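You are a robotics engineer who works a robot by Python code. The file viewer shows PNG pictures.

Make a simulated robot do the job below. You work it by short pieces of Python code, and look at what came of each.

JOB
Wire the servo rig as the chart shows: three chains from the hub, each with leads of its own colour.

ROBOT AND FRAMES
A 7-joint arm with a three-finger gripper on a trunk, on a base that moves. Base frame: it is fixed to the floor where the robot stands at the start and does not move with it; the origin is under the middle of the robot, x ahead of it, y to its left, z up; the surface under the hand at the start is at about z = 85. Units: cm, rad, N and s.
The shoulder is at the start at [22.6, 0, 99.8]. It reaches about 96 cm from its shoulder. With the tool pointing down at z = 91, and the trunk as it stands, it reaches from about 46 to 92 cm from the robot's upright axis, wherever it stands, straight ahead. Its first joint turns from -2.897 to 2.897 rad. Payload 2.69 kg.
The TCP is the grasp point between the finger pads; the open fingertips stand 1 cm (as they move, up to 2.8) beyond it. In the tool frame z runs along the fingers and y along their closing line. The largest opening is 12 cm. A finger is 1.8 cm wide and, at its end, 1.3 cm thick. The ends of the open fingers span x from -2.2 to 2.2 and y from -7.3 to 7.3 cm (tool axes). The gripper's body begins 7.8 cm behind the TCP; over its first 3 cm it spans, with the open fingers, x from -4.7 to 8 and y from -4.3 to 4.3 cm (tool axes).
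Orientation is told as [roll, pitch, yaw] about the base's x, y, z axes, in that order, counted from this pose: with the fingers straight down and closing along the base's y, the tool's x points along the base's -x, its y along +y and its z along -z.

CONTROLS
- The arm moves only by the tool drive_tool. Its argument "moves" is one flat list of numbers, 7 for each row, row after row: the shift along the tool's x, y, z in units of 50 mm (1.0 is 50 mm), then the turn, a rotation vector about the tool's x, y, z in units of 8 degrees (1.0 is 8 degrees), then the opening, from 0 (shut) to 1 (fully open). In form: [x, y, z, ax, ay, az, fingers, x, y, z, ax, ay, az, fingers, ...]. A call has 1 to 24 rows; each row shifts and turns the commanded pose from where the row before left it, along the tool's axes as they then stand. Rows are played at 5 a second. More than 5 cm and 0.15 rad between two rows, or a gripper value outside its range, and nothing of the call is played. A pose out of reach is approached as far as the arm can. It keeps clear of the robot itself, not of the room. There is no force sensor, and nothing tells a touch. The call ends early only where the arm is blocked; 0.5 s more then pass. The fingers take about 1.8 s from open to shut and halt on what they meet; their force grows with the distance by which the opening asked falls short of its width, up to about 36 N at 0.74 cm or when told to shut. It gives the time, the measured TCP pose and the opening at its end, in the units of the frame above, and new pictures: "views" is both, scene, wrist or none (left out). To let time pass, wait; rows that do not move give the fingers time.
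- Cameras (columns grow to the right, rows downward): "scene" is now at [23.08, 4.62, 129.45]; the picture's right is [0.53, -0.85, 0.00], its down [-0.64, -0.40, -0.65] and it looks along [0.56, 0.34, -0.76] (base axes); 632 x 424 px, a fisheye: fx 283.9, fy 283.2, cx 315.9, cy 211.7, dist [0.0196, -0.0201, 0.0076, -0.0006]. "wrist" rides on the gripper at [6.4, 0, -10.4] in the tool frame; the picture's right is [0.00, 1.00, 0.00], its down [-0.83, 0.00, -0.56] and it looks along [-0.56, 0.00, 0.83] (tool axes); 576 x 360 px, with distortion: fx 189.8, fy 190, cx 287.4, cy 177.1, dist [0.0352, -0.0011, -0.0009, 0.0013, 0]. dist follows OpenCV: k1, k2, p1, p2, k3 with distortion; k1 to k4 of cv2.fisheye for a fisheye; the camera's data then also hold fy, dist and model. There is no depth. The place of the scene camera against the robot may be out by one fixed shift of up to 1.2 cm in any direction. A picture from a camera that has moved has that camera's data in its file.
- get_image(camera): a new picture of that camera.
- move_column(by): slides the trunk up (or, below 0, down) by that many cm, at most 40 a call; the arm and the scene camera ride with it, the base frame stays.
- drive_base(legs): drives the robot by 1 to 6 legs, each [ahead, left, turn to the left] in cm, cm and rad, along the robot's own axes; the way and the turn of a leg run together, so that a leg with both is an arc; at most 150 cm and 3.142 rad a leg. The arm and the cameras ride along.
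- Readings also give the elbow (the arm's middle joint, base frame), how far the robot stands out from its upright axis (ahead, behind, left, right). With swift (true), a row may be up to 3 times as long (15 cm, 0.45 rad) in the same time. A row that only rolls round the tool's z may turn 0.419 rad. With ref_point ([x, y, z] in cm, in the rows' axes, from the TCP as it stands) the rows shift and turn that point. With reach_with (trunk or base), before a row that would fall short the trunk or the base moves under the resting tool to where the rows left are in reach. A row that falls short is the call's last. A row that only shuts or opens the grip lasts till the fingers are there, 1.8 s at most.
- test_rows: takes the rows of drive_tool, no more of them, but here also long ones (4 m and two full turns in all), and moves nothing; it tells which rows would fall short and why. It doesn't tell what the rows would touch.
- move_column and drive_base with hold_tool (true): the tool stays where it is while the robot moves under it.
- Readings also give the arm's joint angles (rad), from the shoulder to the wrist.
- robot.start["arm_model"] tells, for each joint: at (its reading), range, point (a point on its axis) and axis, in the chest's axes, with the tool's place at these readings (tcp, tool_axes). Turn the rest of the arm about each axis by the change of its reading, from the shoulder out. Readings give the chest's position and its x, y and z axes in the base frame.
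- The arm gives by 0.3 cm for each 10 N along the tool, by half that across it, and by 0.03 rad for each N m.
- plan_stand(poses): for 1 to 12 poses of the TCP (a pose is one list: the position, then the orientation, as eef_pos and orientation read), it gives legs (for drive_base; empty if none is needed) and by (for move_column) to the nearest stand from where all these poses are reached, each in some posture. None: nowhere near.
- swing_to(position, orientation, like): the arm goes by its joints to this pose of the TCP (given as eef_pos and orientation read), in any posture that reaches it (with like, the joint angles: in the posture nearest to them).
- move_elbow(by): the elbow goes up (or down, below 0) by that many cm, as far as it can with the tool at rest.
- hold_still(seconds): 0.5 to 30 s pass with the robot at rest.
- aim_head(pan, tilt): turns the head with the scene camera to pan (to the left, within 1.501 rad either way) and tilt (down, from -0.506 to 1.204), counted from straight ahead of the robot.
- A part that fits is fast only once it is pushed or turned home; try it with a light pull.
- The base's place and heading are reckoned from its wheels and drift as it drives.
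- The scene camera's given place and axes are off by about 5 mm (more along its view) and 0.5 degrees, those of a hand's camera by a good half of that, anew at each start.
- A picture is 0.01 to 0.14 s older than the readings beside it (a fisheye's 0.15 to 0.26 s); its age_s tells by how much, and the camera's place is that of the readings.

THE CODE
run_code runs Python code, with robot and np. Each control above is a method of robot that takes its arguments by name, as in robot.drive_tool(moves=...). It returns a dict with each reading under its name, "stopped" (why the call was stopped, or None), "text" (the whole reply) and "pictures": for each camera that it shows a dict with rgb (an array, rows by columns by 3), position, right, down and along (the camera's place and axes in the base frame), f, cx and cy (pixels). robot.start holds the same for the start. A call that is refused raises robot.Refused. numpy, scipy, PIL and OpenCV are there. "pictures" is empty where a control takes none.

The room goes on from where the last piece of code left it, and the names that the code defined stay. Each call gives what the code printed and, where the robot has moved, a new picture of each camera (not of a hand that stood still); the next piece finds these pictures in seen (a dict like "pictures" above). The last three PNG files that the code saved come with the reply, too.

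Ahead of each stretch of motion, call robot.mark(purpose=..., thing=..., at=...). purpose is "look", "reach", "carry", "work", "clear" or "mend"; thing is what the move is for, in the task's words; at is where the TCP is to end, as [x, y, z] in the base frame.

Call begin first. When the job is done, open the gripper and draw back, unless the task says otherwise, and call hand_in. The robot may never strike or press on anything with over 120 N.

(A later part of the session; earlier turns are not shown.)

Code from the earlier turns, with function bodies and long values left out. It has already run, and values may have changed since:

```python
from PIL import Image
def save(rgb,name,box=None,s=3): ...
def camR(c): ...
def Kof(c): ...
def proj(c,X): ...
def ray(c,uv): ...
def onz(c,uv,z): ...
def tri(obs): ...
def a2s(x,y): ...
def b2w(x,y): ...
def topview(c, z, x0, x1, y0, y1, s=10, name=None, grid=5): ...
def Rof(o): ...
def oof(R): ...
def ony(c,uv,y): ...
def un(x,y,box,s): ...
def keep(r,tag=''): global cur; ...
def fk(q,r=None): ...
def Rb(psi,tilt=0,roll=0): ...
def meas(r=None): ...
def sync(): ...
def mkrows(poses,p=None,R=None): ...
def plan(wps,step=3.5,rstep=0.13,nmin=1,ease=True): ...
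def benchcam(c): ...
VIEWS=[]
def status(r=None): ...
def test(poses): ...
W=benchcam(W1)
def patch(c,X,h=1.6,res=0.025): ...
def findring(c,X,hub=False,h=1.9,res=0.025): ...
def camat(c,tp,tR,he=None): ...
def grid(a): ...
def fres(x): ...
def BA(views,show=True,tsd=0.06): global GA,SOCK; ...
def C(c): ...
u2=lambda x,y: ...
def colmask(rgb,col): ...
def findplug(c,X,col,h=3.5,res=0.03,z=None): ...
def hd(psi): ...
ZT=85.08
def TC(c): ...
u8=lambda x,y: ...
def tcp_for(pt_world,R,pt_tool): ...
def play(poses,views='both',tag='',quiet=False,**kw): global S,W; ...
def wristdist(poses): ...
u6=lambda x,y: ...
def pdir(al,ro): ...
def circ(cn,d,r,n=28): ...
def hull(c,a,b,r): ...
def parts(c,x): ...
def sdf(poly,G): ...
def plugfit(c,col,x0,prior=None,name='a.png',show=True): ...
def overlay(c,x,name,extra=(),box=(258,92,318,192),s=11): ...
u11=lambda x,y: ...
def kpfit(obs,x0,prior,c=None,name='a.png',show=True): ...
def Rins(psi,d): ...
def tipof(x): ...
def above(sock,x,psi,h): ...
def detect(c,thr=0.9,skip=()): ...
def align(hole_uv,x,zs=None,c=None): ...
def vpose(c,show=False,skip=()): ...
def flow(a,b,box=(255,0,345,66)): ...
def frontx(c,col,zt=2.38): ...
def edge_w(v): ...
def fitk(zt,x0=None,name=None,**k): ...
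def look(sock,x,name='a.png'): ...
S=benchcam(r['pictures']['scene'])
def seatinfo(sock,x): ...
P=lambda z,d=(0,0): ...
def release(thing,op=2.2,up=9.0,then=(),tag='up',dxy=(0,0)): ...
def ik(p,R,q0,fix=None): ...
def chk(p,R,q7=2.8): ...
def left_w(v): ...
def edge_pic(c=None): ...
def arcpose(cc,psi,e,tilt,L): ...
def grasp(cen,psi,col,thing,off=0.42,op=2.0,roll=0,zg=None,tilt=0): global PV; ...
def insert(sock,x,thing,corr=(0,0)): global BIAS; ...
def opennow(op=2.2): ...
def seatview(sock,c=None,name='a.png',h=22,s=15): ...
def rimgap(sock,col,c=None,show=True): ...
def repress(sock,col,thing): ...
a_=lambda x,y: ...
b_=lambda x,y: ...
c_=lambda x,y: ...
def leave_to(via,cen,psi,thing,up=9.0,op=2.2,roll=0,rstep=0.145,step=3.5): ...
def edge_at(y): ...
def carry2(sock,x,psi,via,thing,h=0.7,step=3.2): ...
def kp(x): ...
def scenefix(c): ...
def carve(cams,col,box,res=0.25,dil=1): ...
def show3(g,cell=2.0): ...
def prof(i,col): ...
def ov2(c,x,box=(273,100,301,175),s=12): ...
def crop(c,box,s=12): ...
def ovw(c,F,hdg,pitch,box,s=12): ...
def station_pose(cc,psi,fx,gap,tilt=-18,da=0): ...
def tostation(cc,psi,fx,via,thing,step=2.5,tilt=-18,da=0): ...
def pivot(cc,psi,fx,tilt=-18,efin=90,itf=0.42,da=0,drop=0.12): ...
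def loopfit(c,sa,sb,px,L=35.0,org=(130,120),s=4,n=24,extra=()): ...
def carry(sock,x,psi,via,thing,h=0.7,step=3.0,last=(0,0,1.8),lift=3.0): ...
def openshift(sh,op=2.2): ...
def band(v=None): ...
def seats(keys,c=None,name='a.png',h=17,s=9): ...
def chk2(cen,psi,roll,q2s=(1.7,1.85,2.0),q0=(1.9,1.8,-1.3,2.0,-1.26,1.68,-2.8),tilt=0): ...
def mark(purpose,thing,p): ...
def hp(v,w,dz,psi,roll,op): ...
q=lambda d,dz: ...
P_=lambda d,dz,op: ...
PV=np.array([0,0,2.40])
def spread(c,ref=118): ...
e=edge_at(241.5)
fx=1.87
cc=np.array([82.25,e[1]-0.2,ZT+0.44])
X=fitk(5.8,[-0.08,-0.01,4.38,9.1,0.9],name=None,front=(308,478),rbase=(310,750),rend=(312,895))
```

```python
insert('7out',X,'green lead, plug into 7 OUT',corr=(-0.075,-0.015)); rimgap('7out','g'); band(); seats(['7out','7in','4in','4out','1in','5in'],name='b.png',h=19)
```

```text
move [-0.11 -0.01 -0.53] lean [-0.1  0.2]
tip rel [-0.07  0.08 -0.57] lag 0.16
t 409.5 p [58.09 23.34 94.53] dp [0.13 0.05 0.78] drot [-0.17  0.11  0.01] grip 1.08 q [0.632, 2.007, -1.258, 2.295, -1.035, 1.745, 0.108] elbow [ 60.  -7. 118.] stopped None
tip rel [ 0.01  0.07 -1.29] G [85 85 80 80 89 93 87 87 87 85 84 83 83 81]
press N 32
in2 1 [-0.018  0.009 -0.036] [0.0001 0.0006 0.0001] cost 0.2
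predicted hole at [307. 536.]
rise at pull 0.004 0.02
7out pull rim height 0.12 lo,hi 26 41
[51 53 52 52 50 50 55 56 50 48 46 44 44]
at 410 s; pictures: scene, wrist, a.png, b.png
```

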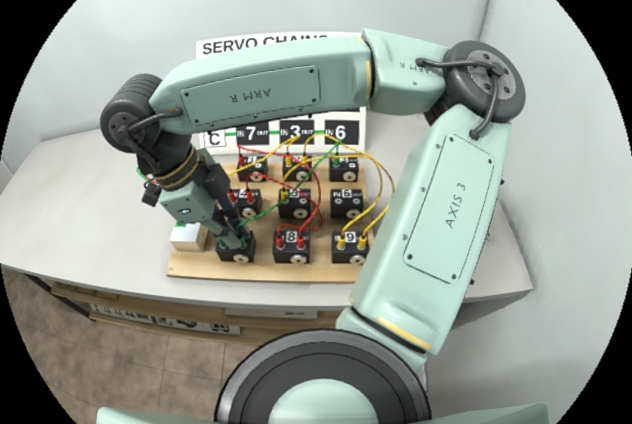

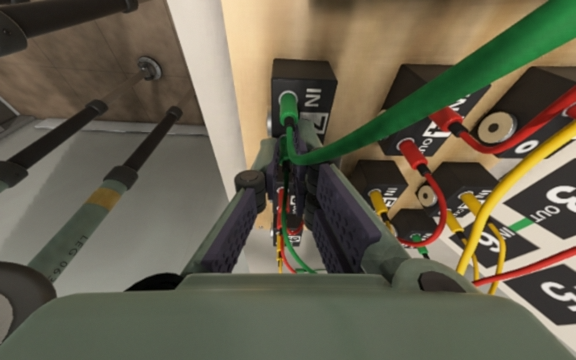

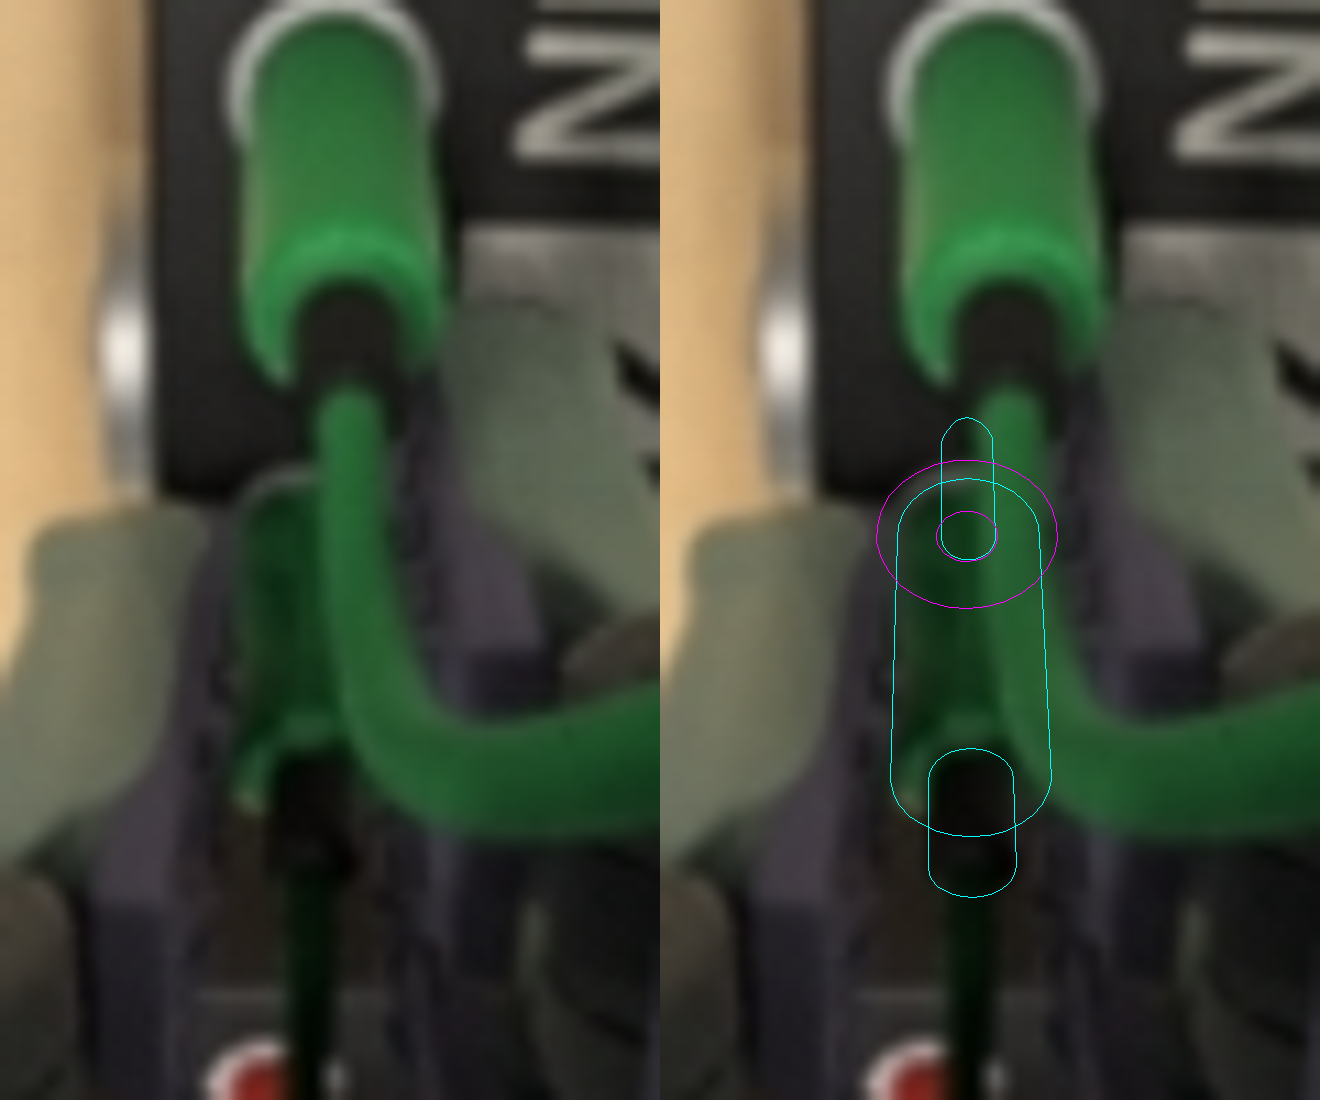

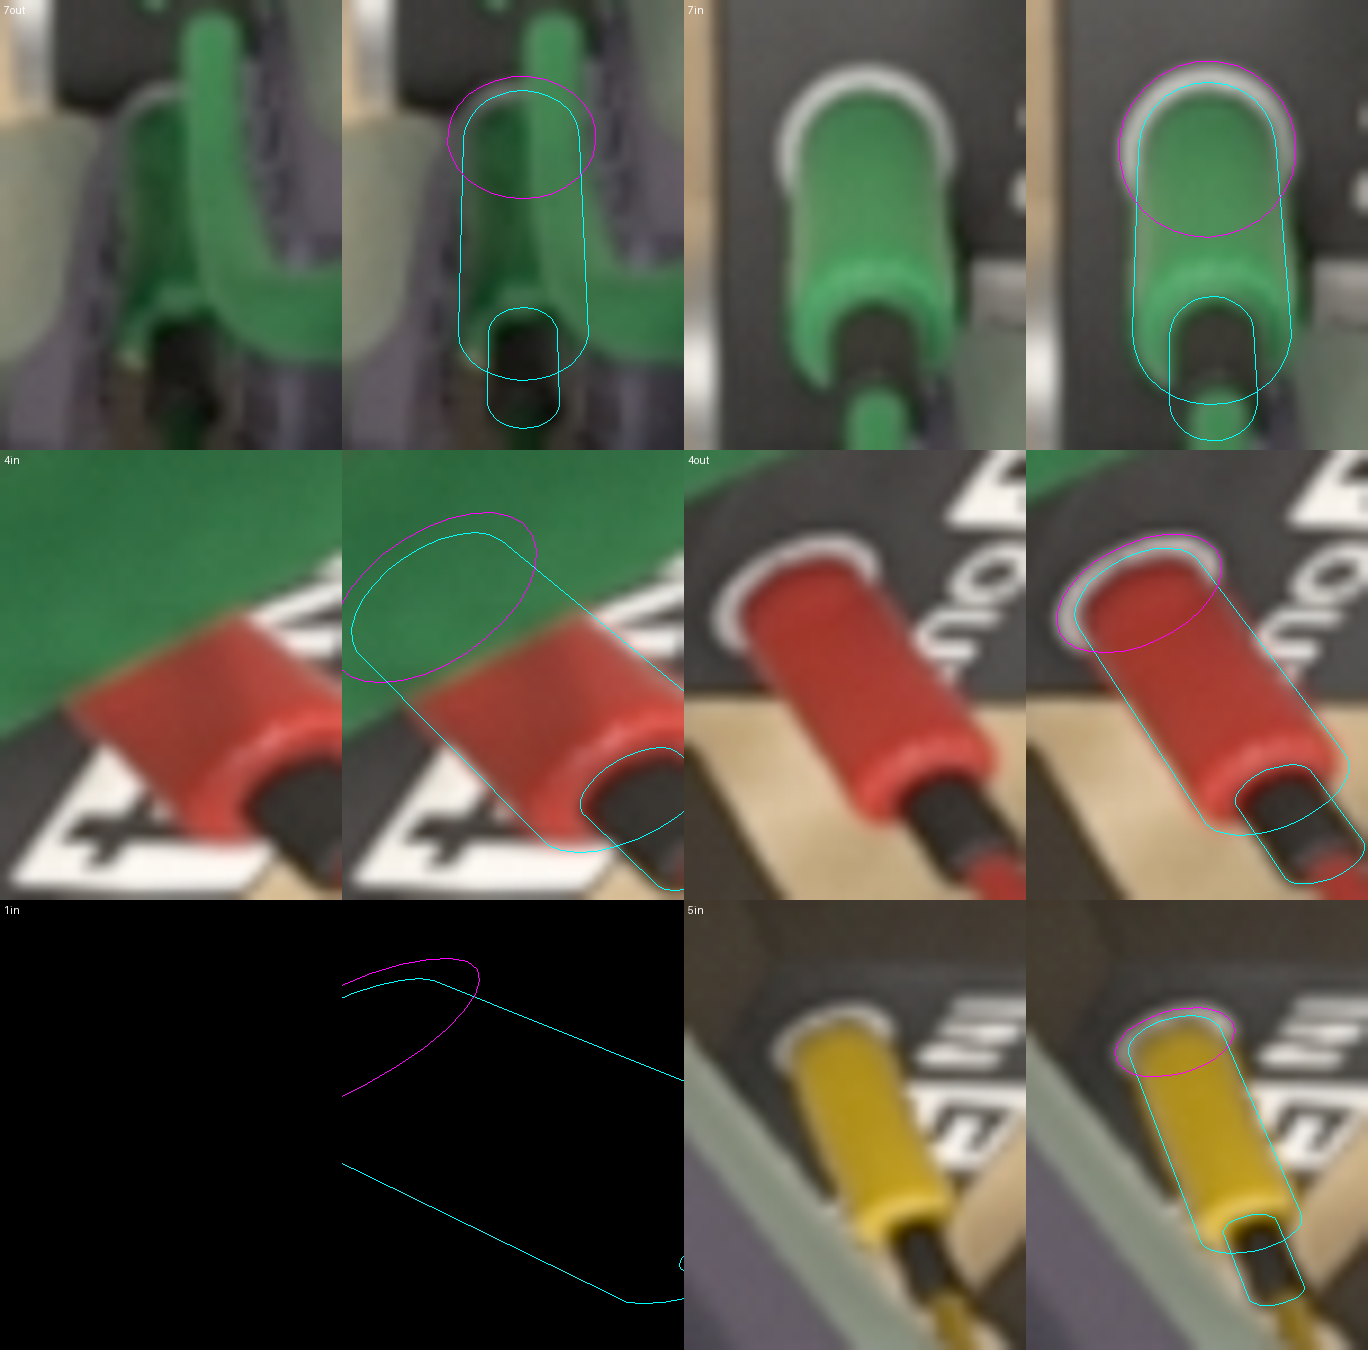

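```python
openshift(np.array([0,-0.7,0.3]),op=2.3)
leave_to([((57.6,21,104.5),95,-7),((58.5,8,108.5),115,0),((62,-15,105),150)],(64.14,-26.85),169,'green lead, plug for 6 IN',op=2.3,step=4.0)
print(findplug(C(W),(64.14,-26.85,85.62),'g')); save(S['rgb'],'b.png',(130,100,500,290),3.6)
```

```text
19 (np.float64(36.9), np.float64(52.0))
t 415.8 p [ 64.52 -26.85  92.05] dp [-0.03  0.08  0.05] drot [-0.   -0.34 -0.06] grip 2.25 q [1.742, 1.721, -1.34, 1.787, -1.372, 1.754, -2.868] elbow [ 29. -26. 108.] stopped None
(array([ 64.01788411, -26.9273245 ,  85.62      ]), np.float64(179.136496755188), np.float64(2.6255410129940677), np.float64(1.0093093768826937))
at 416 s; pictures: scene, wrist, a.png, b.png
```

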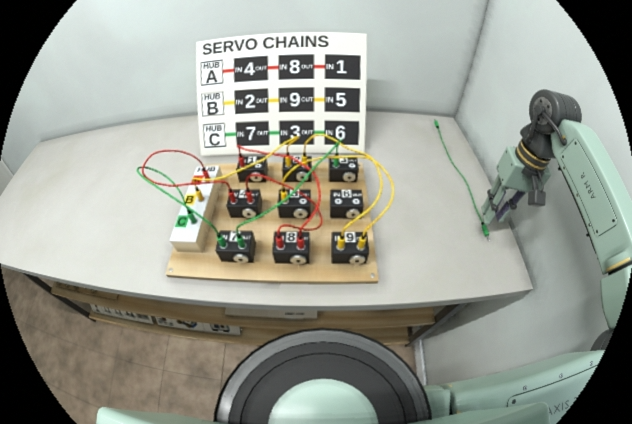

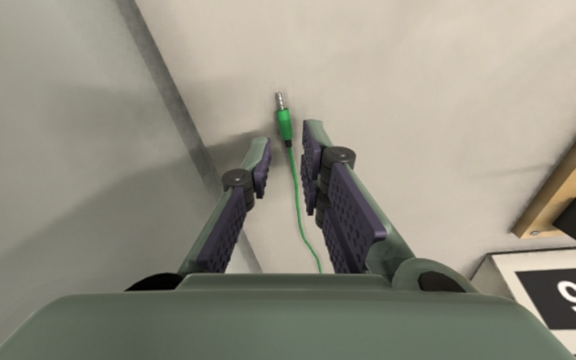

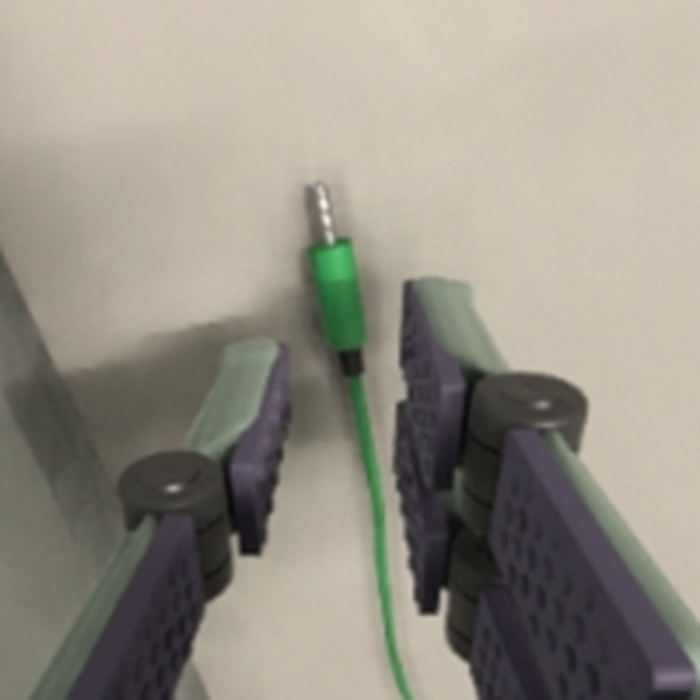

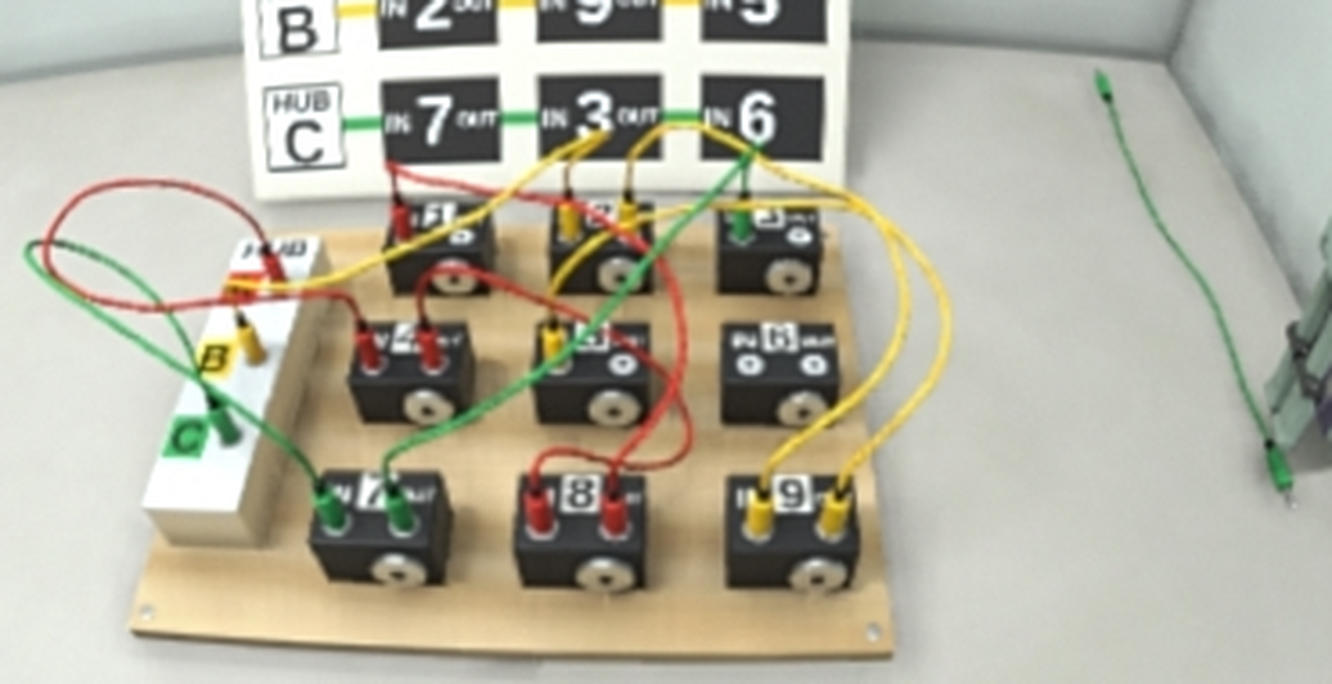

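```python
fx=grasp((64.02,-26.9),171,'g','green lead, plug for 6 IN',op=2.3,zg=87.98); print(PV,spread(W))
assert 1.6<fx<2.1 and 0.95<cur['grip_width']<1.2 and spread(W)>-0.7
cc=np.array([82.3,-1.47,ZT+0.45])
tostation(cc,90,fx,[((65,-26.5,91),168,0),((70.5,-19.5,94.5),146,0),((79,-12.5,93.5),114,-5),((82.5,-8.5,91.3),95,-14)],'green lead, plug for 6 IN',step=3.2)
print(frontx(W,'g',PV[2]),spread(W)); save(S['rgb'],'a.png',(230,100,560,290),4)
```

```text
t 417.0 p [ 64.37 -26.98  88.1 ] dp [-0.07 -0.02  0.12] drot [ 0.    0.06 -0.01] grip 2.29 q [1.751, 1.67, -1.4, 1.815, -1.433, 1.712, -2.901] elbow [ 29. -26. 106.] stopped None
t 418.2 p [ 64.37 -26.99  88.08] dp [-0.06 -0.03  0.18] drot [ 0.    0.06 -0.01] grip 1.11 q [1.751, 1.67, -1.4, 1.815, -1.433, 1.712, -2.901] elbow [ 29. -26. 106.] stopped None
front x 1.88 TCP z 88.08
[0.   0.   2.46] -0.8
Traceback (most recent call last):
  File "code176", line 3, in <module>
    assert 1.6<fx<2.1 and 0.95<cur['grip_width']<1.2 and spread(W)>-0.7
           ^^^^^^^^^^^^^^^^^^^^^^^^^^^^^^^^^^^^^^^^^^^^^^^^^^^^^^^^^^^^
AssertionError
at 418 s; pictures: scene, wrist, a.png
```

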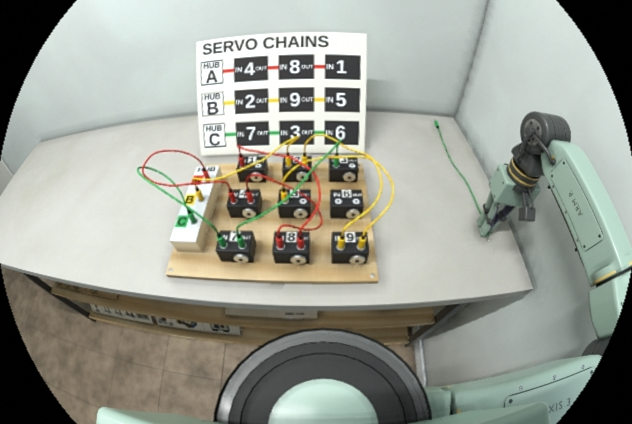

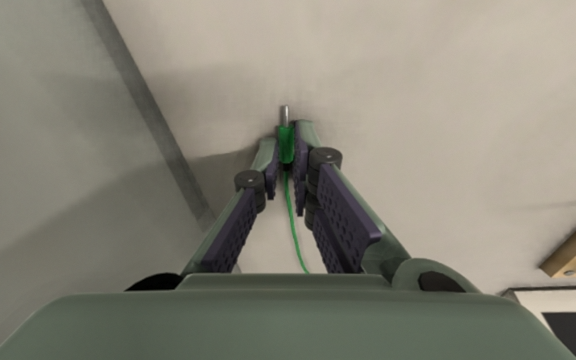

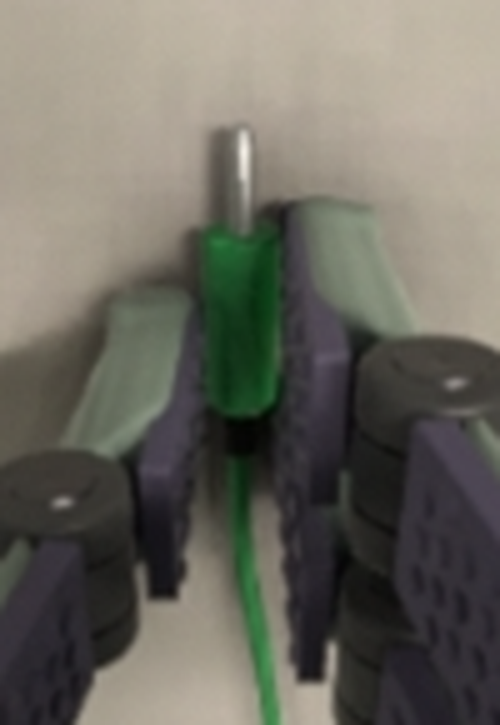

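```python
idx=[i for i,v in enumerate(VIEWS) if v['tag']=='grip' and i>105 and v['tR'][0,0]<-0.8]
for i in idx: print(i,VIEWS[i]['tp'].round(2),spread(VIEWS[i],108))
Image.fromarray(np.hstack([crop(VIEWS[i],(268,115,312,175),6) for i in idx])).save('a.png')
```

```text
108 [ 66.16 -12.78  88.01] 0.0
127 [ 55.22 -28.89  88.19] -1.3
155 [ 65.24 -30.    87.98] -0.2
177 [ 54.88 -15.29  88.05] -0.1
195 [ 64.37 -26.99  88.08] -0.3
at 418 s; pictures: a.png
```

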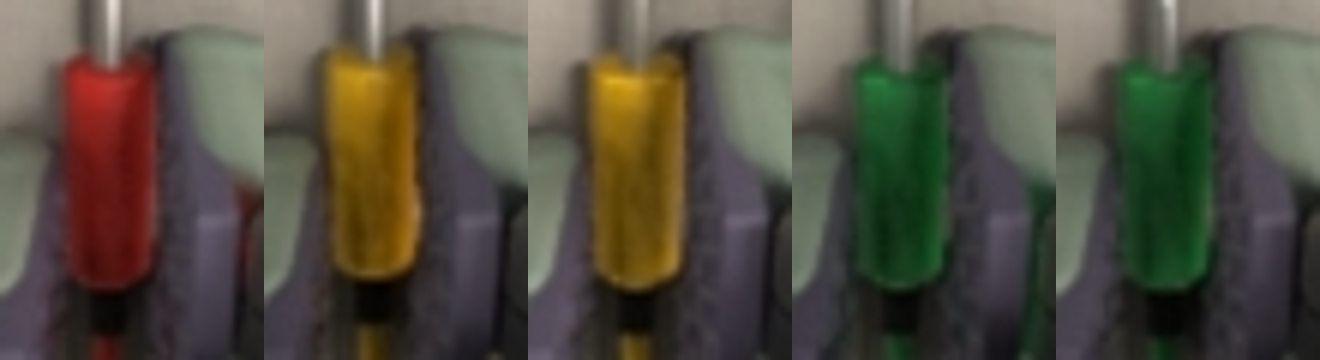

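```python
PV=np.array([0,0,2.40]); cc=np.array([82.3,-1.47,ZT+0.45])
tostation(cc,90,fx,[((65,-26.5,91),168,0),((70.5,-19.5,94.5),146,0),((79,-12.5,93.5),114,-5),((82.5,-8.5,91.3),95,-14)],'green lead, plug for 6 IN',step=3.2)
print(frontx(W,'g',PV[2]),spread(W)); save(S['rgb'],'a.png',(230,100,560,290),4)
```

```text
16 (np.float64(50.2), np.float64(53.4))
t 421.8 p [82.44 -4.32 88.61] dp [ 0.1  -0.09 -0.16] drot [ 0.12 -0.11 -0.16] grip 1.11 q [1.004, 1.946, -1.658, 1.735, -1.454, 1.634, -0.874] elbow [ 53. -17. 115.] stopped None
tip centre [82.39 -2.11 85.36] [82.3  -1.47 85.53] edge in picture [82.39 -1.28 86.15]
1.8596821675828767 -0.3
at 422 s; pictures: scene, wrist, b.png, a.png
```

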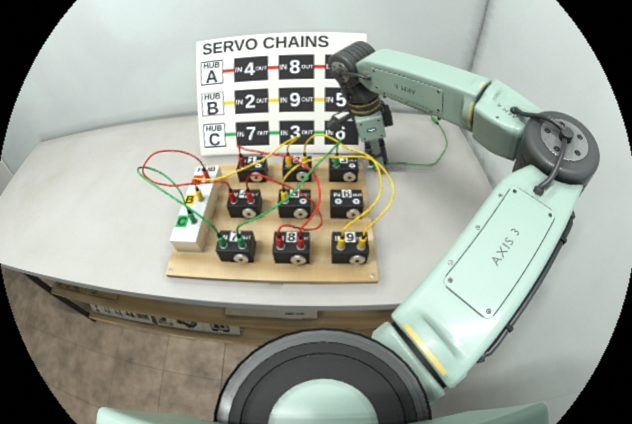

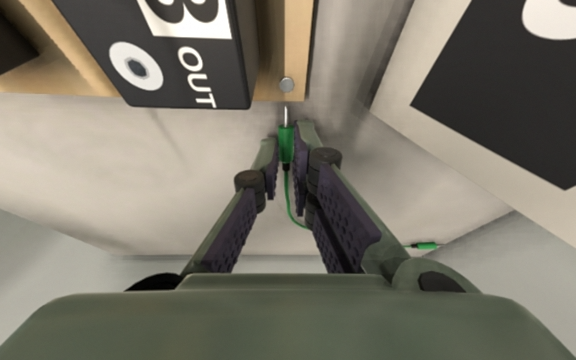

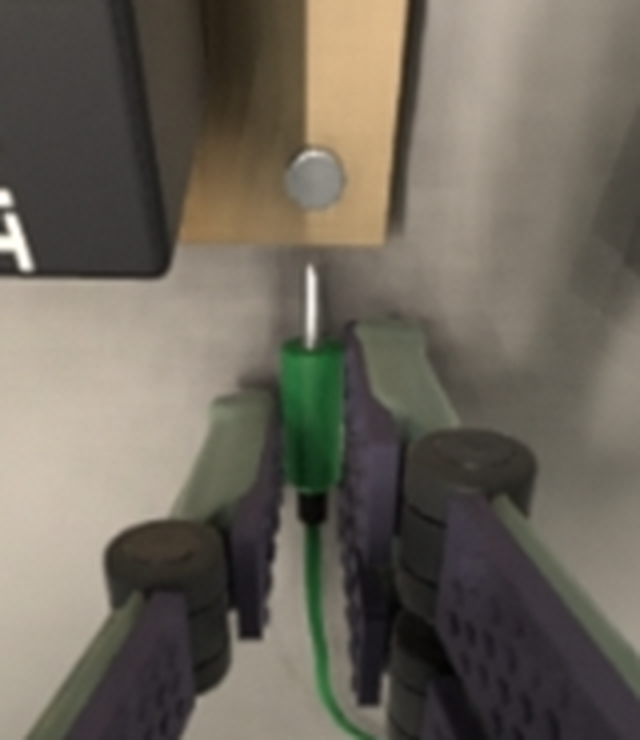

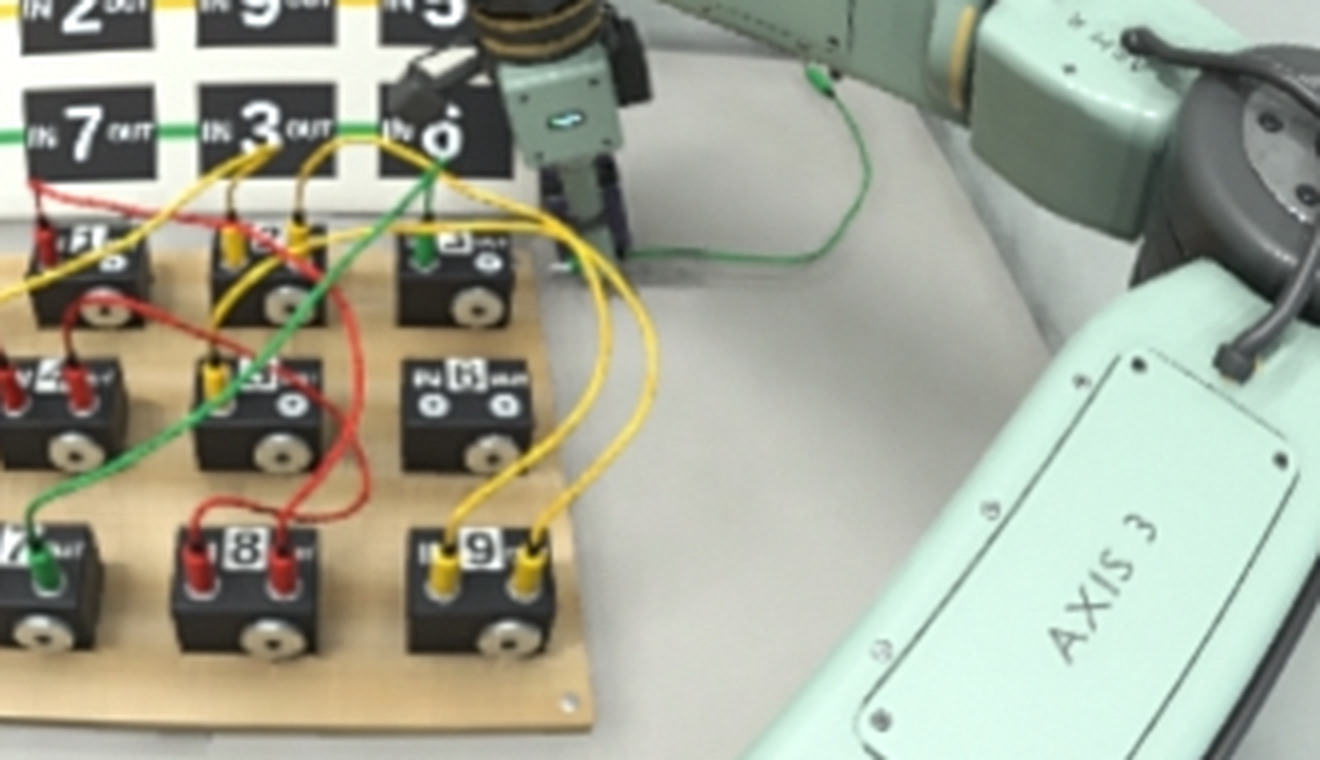

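```python
e=edge_at(245); print(e); fx=1.88
cc=np.array([82.3,e[1]-0.2,ZT+0.44]); zt=pivot(cc,90,fx,itf=0.43); overlay(W,[-0.08,-0.01,4.38,9.1,0.9],'a.png'); save(S['rgb'],'b.png',(230,100,450,270),6)
```

```text
[82.40123337 -1.31946573 86.15      ]
t 424.1 p [82.18 -1.59 90.93] dp [-0.12 -0.07  0.2 ] drot [-0.29 -0.23  0.01] grip 1.11 q [1.084, 1.866, -1.51, 1.686, -1.274, 1.593, -0.955] elbow [ 51. -20. 113.] stopped None
tip z in tool 5.82 tip x 0.07
at 424 s; pictures: scene, wrist, a.png, b.png
```

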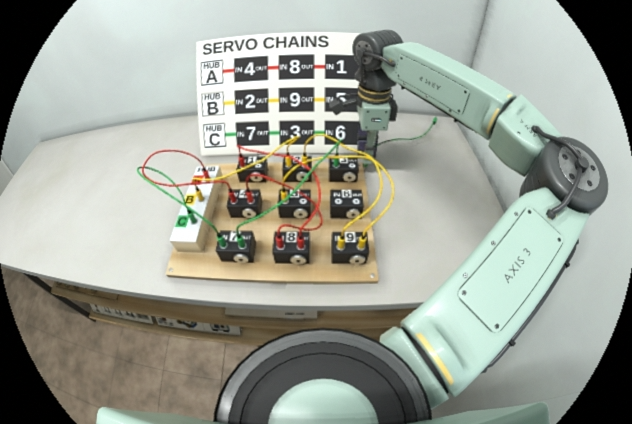

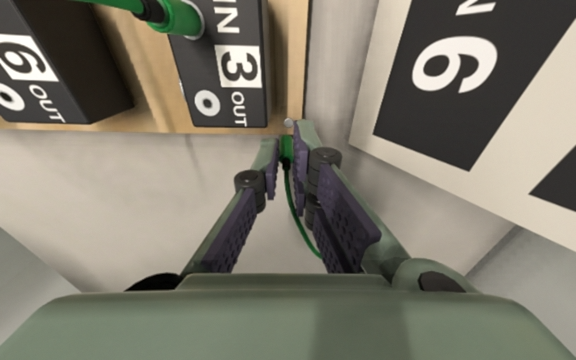

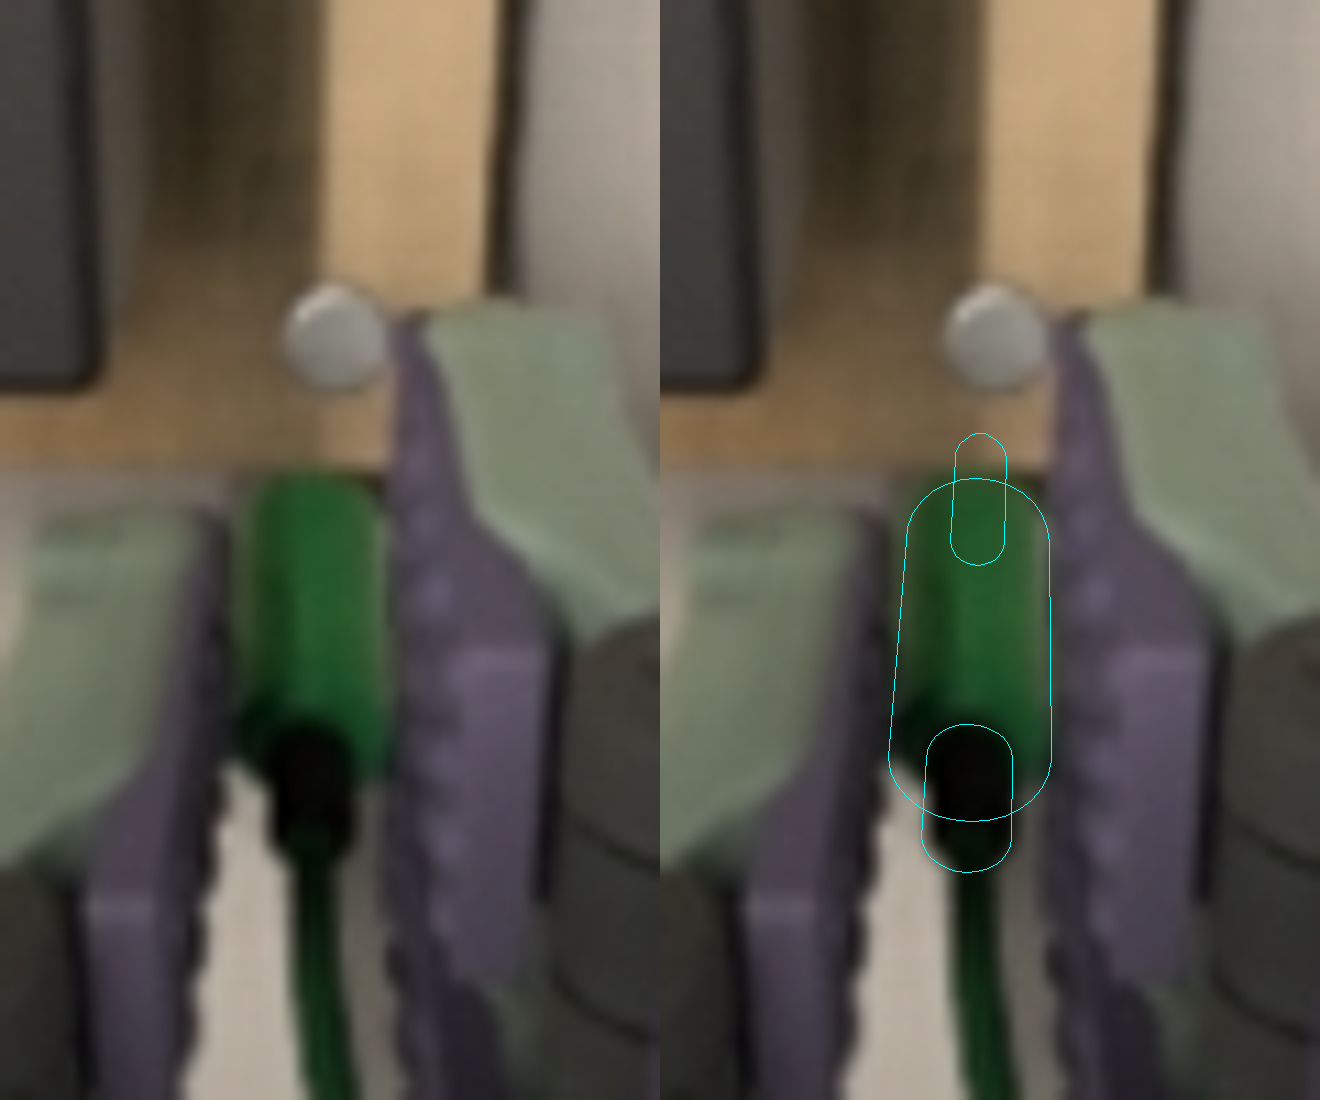

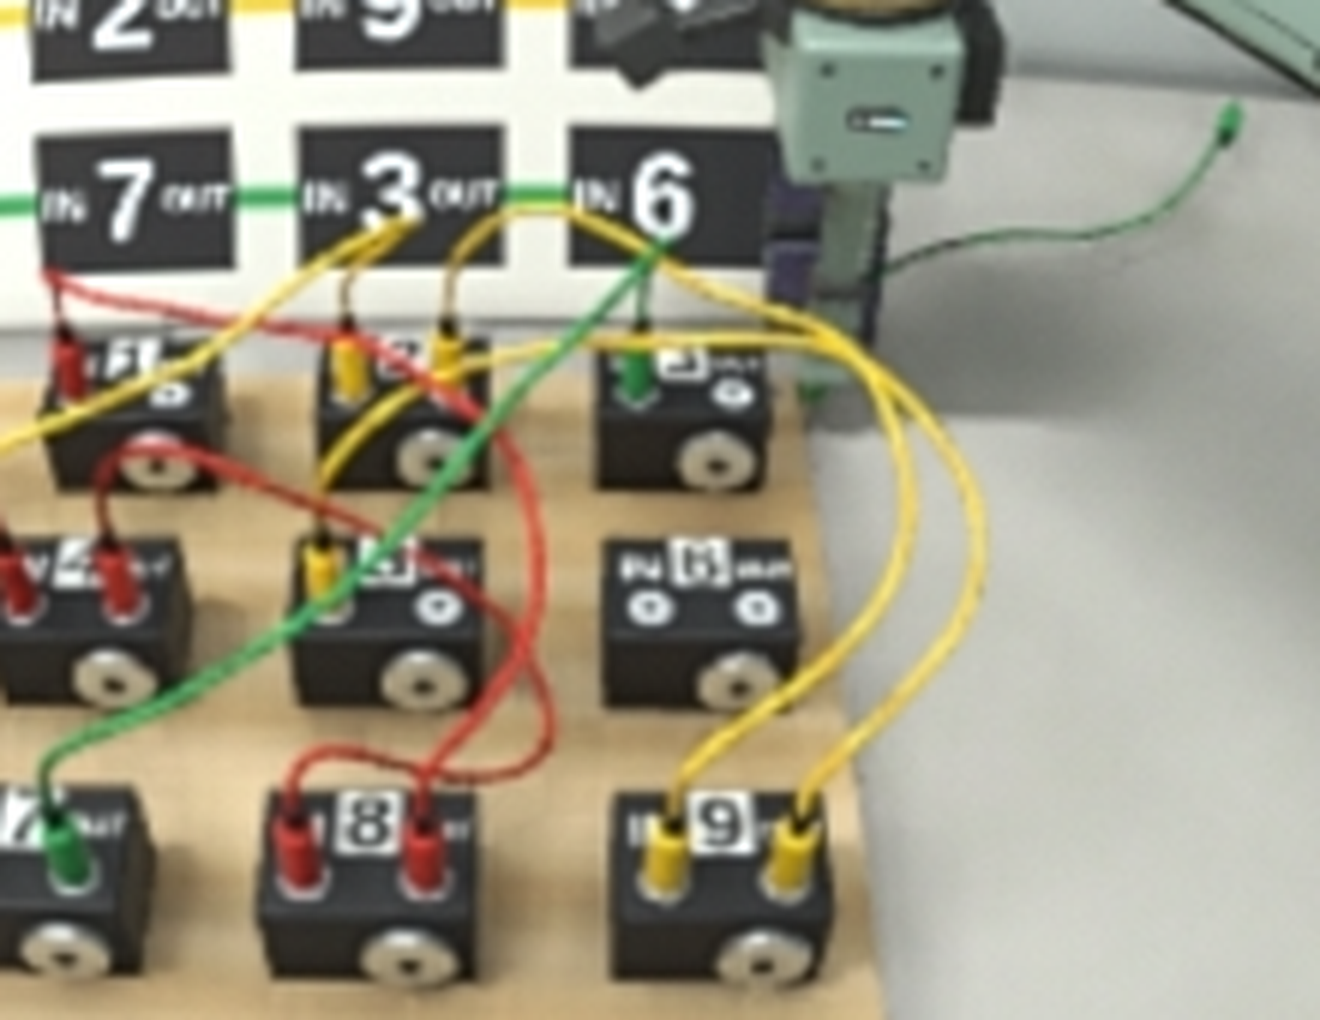

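```python
X=fitk(5.87,[-0.08,-0.01,4.38,9.1,0.9],name=None,front=(312,470),rbase=(310,720),rend=(312,866))
carry('6in',X,90,[((82,-2,101),90),((76.5,0,107),90),((67.2,5,106.3),None),((66.7,5.6,100.5),None)],'green lead, plug for 6 IN',last=(-0.8,-0.4,1.1),step=3.2); save(S['rgb'],'b.png',(200,90,530,290),4)
```

```text
front [-0.06 -0.05  4.5 ] alpha,rho [10.2 -0.3] sd [0.04 0.03 0.08 0.96 0.61] tip [ 0.19 -0.06  5.87] rear [-0.52 -0.04  1.94] res [-0.1  0.   0.3 -0.2 -0.2  0.2  0. ]
(np.float64(40.3), np.float64(56.6)) 15
t 427.5 p [68.07  6.59 96.54] dp [ 0.05  0.27 -0.06] drot [ 0.57  0.25 -0.19] grip 1.11 q [1.162, 1.99, -1.26, 2.145, -1.141, 1.737, -0.527] elbow [ 48. -19. 118.] stopped None
pre6in 1 [ 0.024 -0.018  0.03 ] [-0.0002 -0.0004 -0.0001] cost 0.2
predicted hole at [311. 422.]
at 427 s; pictures: scene, wrist, a.png, b.png
```

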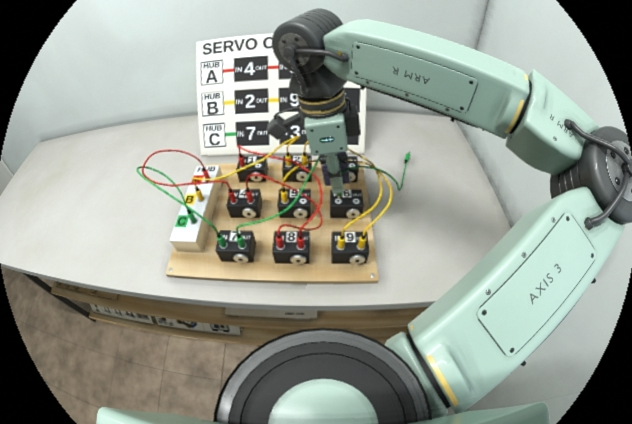

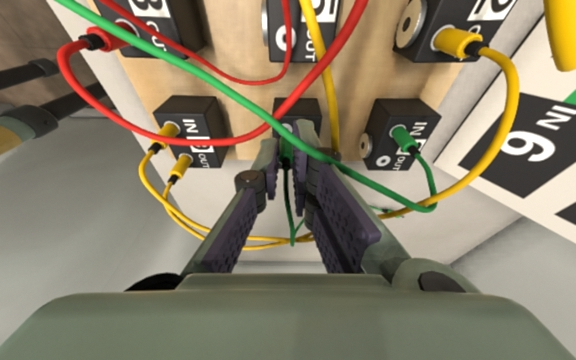

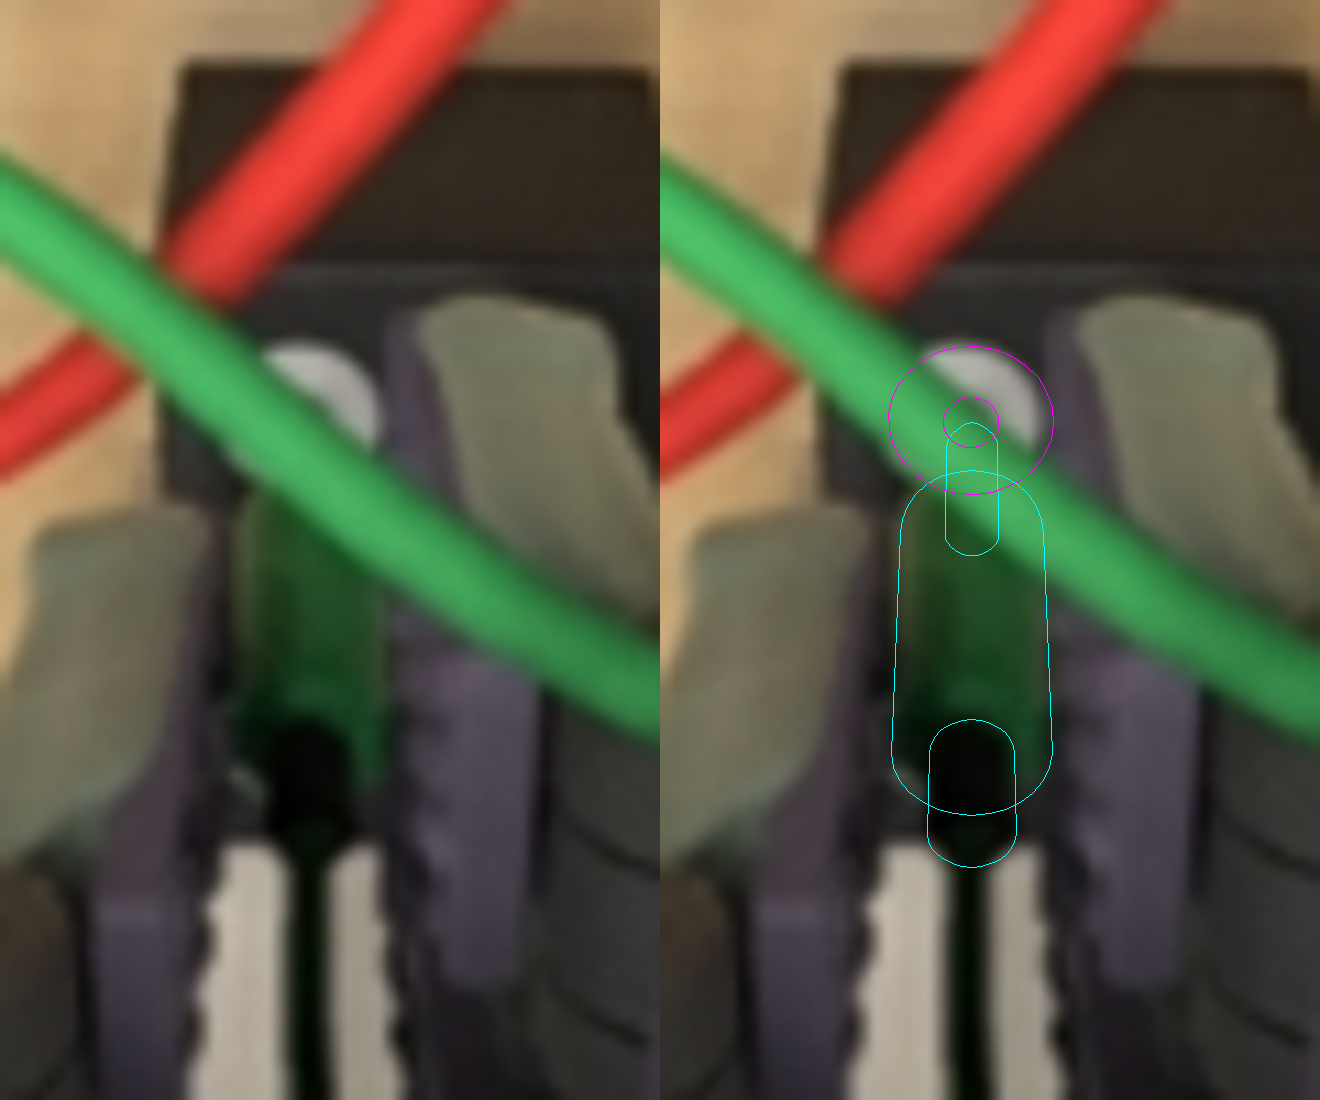

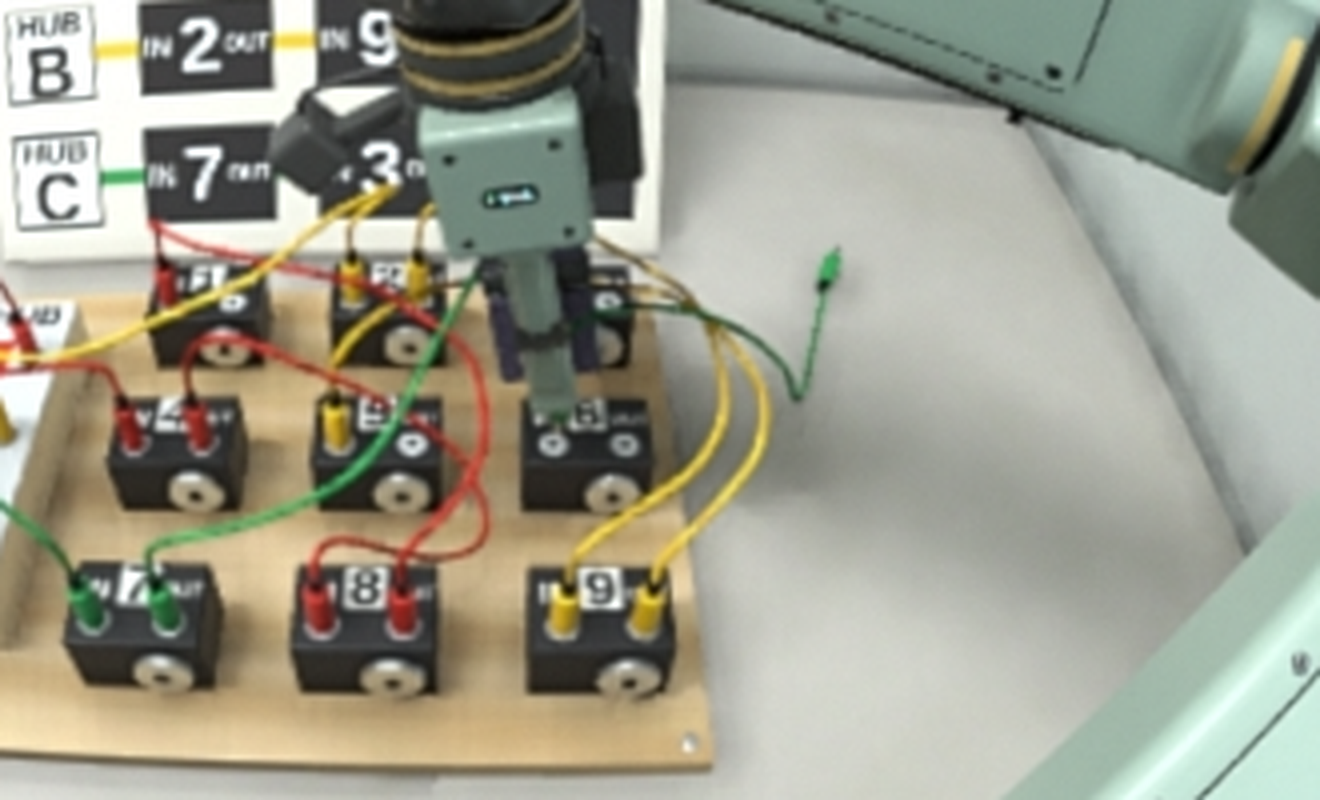

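```python
insert('6in',X,'green lead, plug into 6 IN',corr=(-0.085,0.04)); rimgap('6in','g'); band(); seats(['6in','2out','3in','8out','9in','9out'],name='b.png',h=21,s=8)
```

```text
move [-0.1  -0.24 -0.66] lean [-0.6  0.2]
tip rel [-0.04  0.1  -0.59] lag 0.15
t 429.6 p [67.93  6.36 94.67] dp [0.01 0.28 0.93] drot [ 0.18 -0.03 -0.13] grip 1.11 q [1.159, 1.969, -1.3, 2.173, -1.182, 1.71, -0.513] elbow [ 48. -19. 117.] stopped None
tip rel [-0.03  0.1  -1.24] G [ 24  23  36  77  99  73  56  62  81 106 128 142 151 155]
press N 33
in2 1 [ 0.072  0.062 -0.004] [ 0.0002 -0.0002  0.0007] cost 1.0
predicted hole at [315. 532.]
rise at pull 0.019 0.02
6in pull rim height 0.24 lo,hi -33 91
[24 24 26 26 43 84 88 54 31 34 46 59 70]
at 430 s; pictures: scene, wrist, a.png, b.png
```

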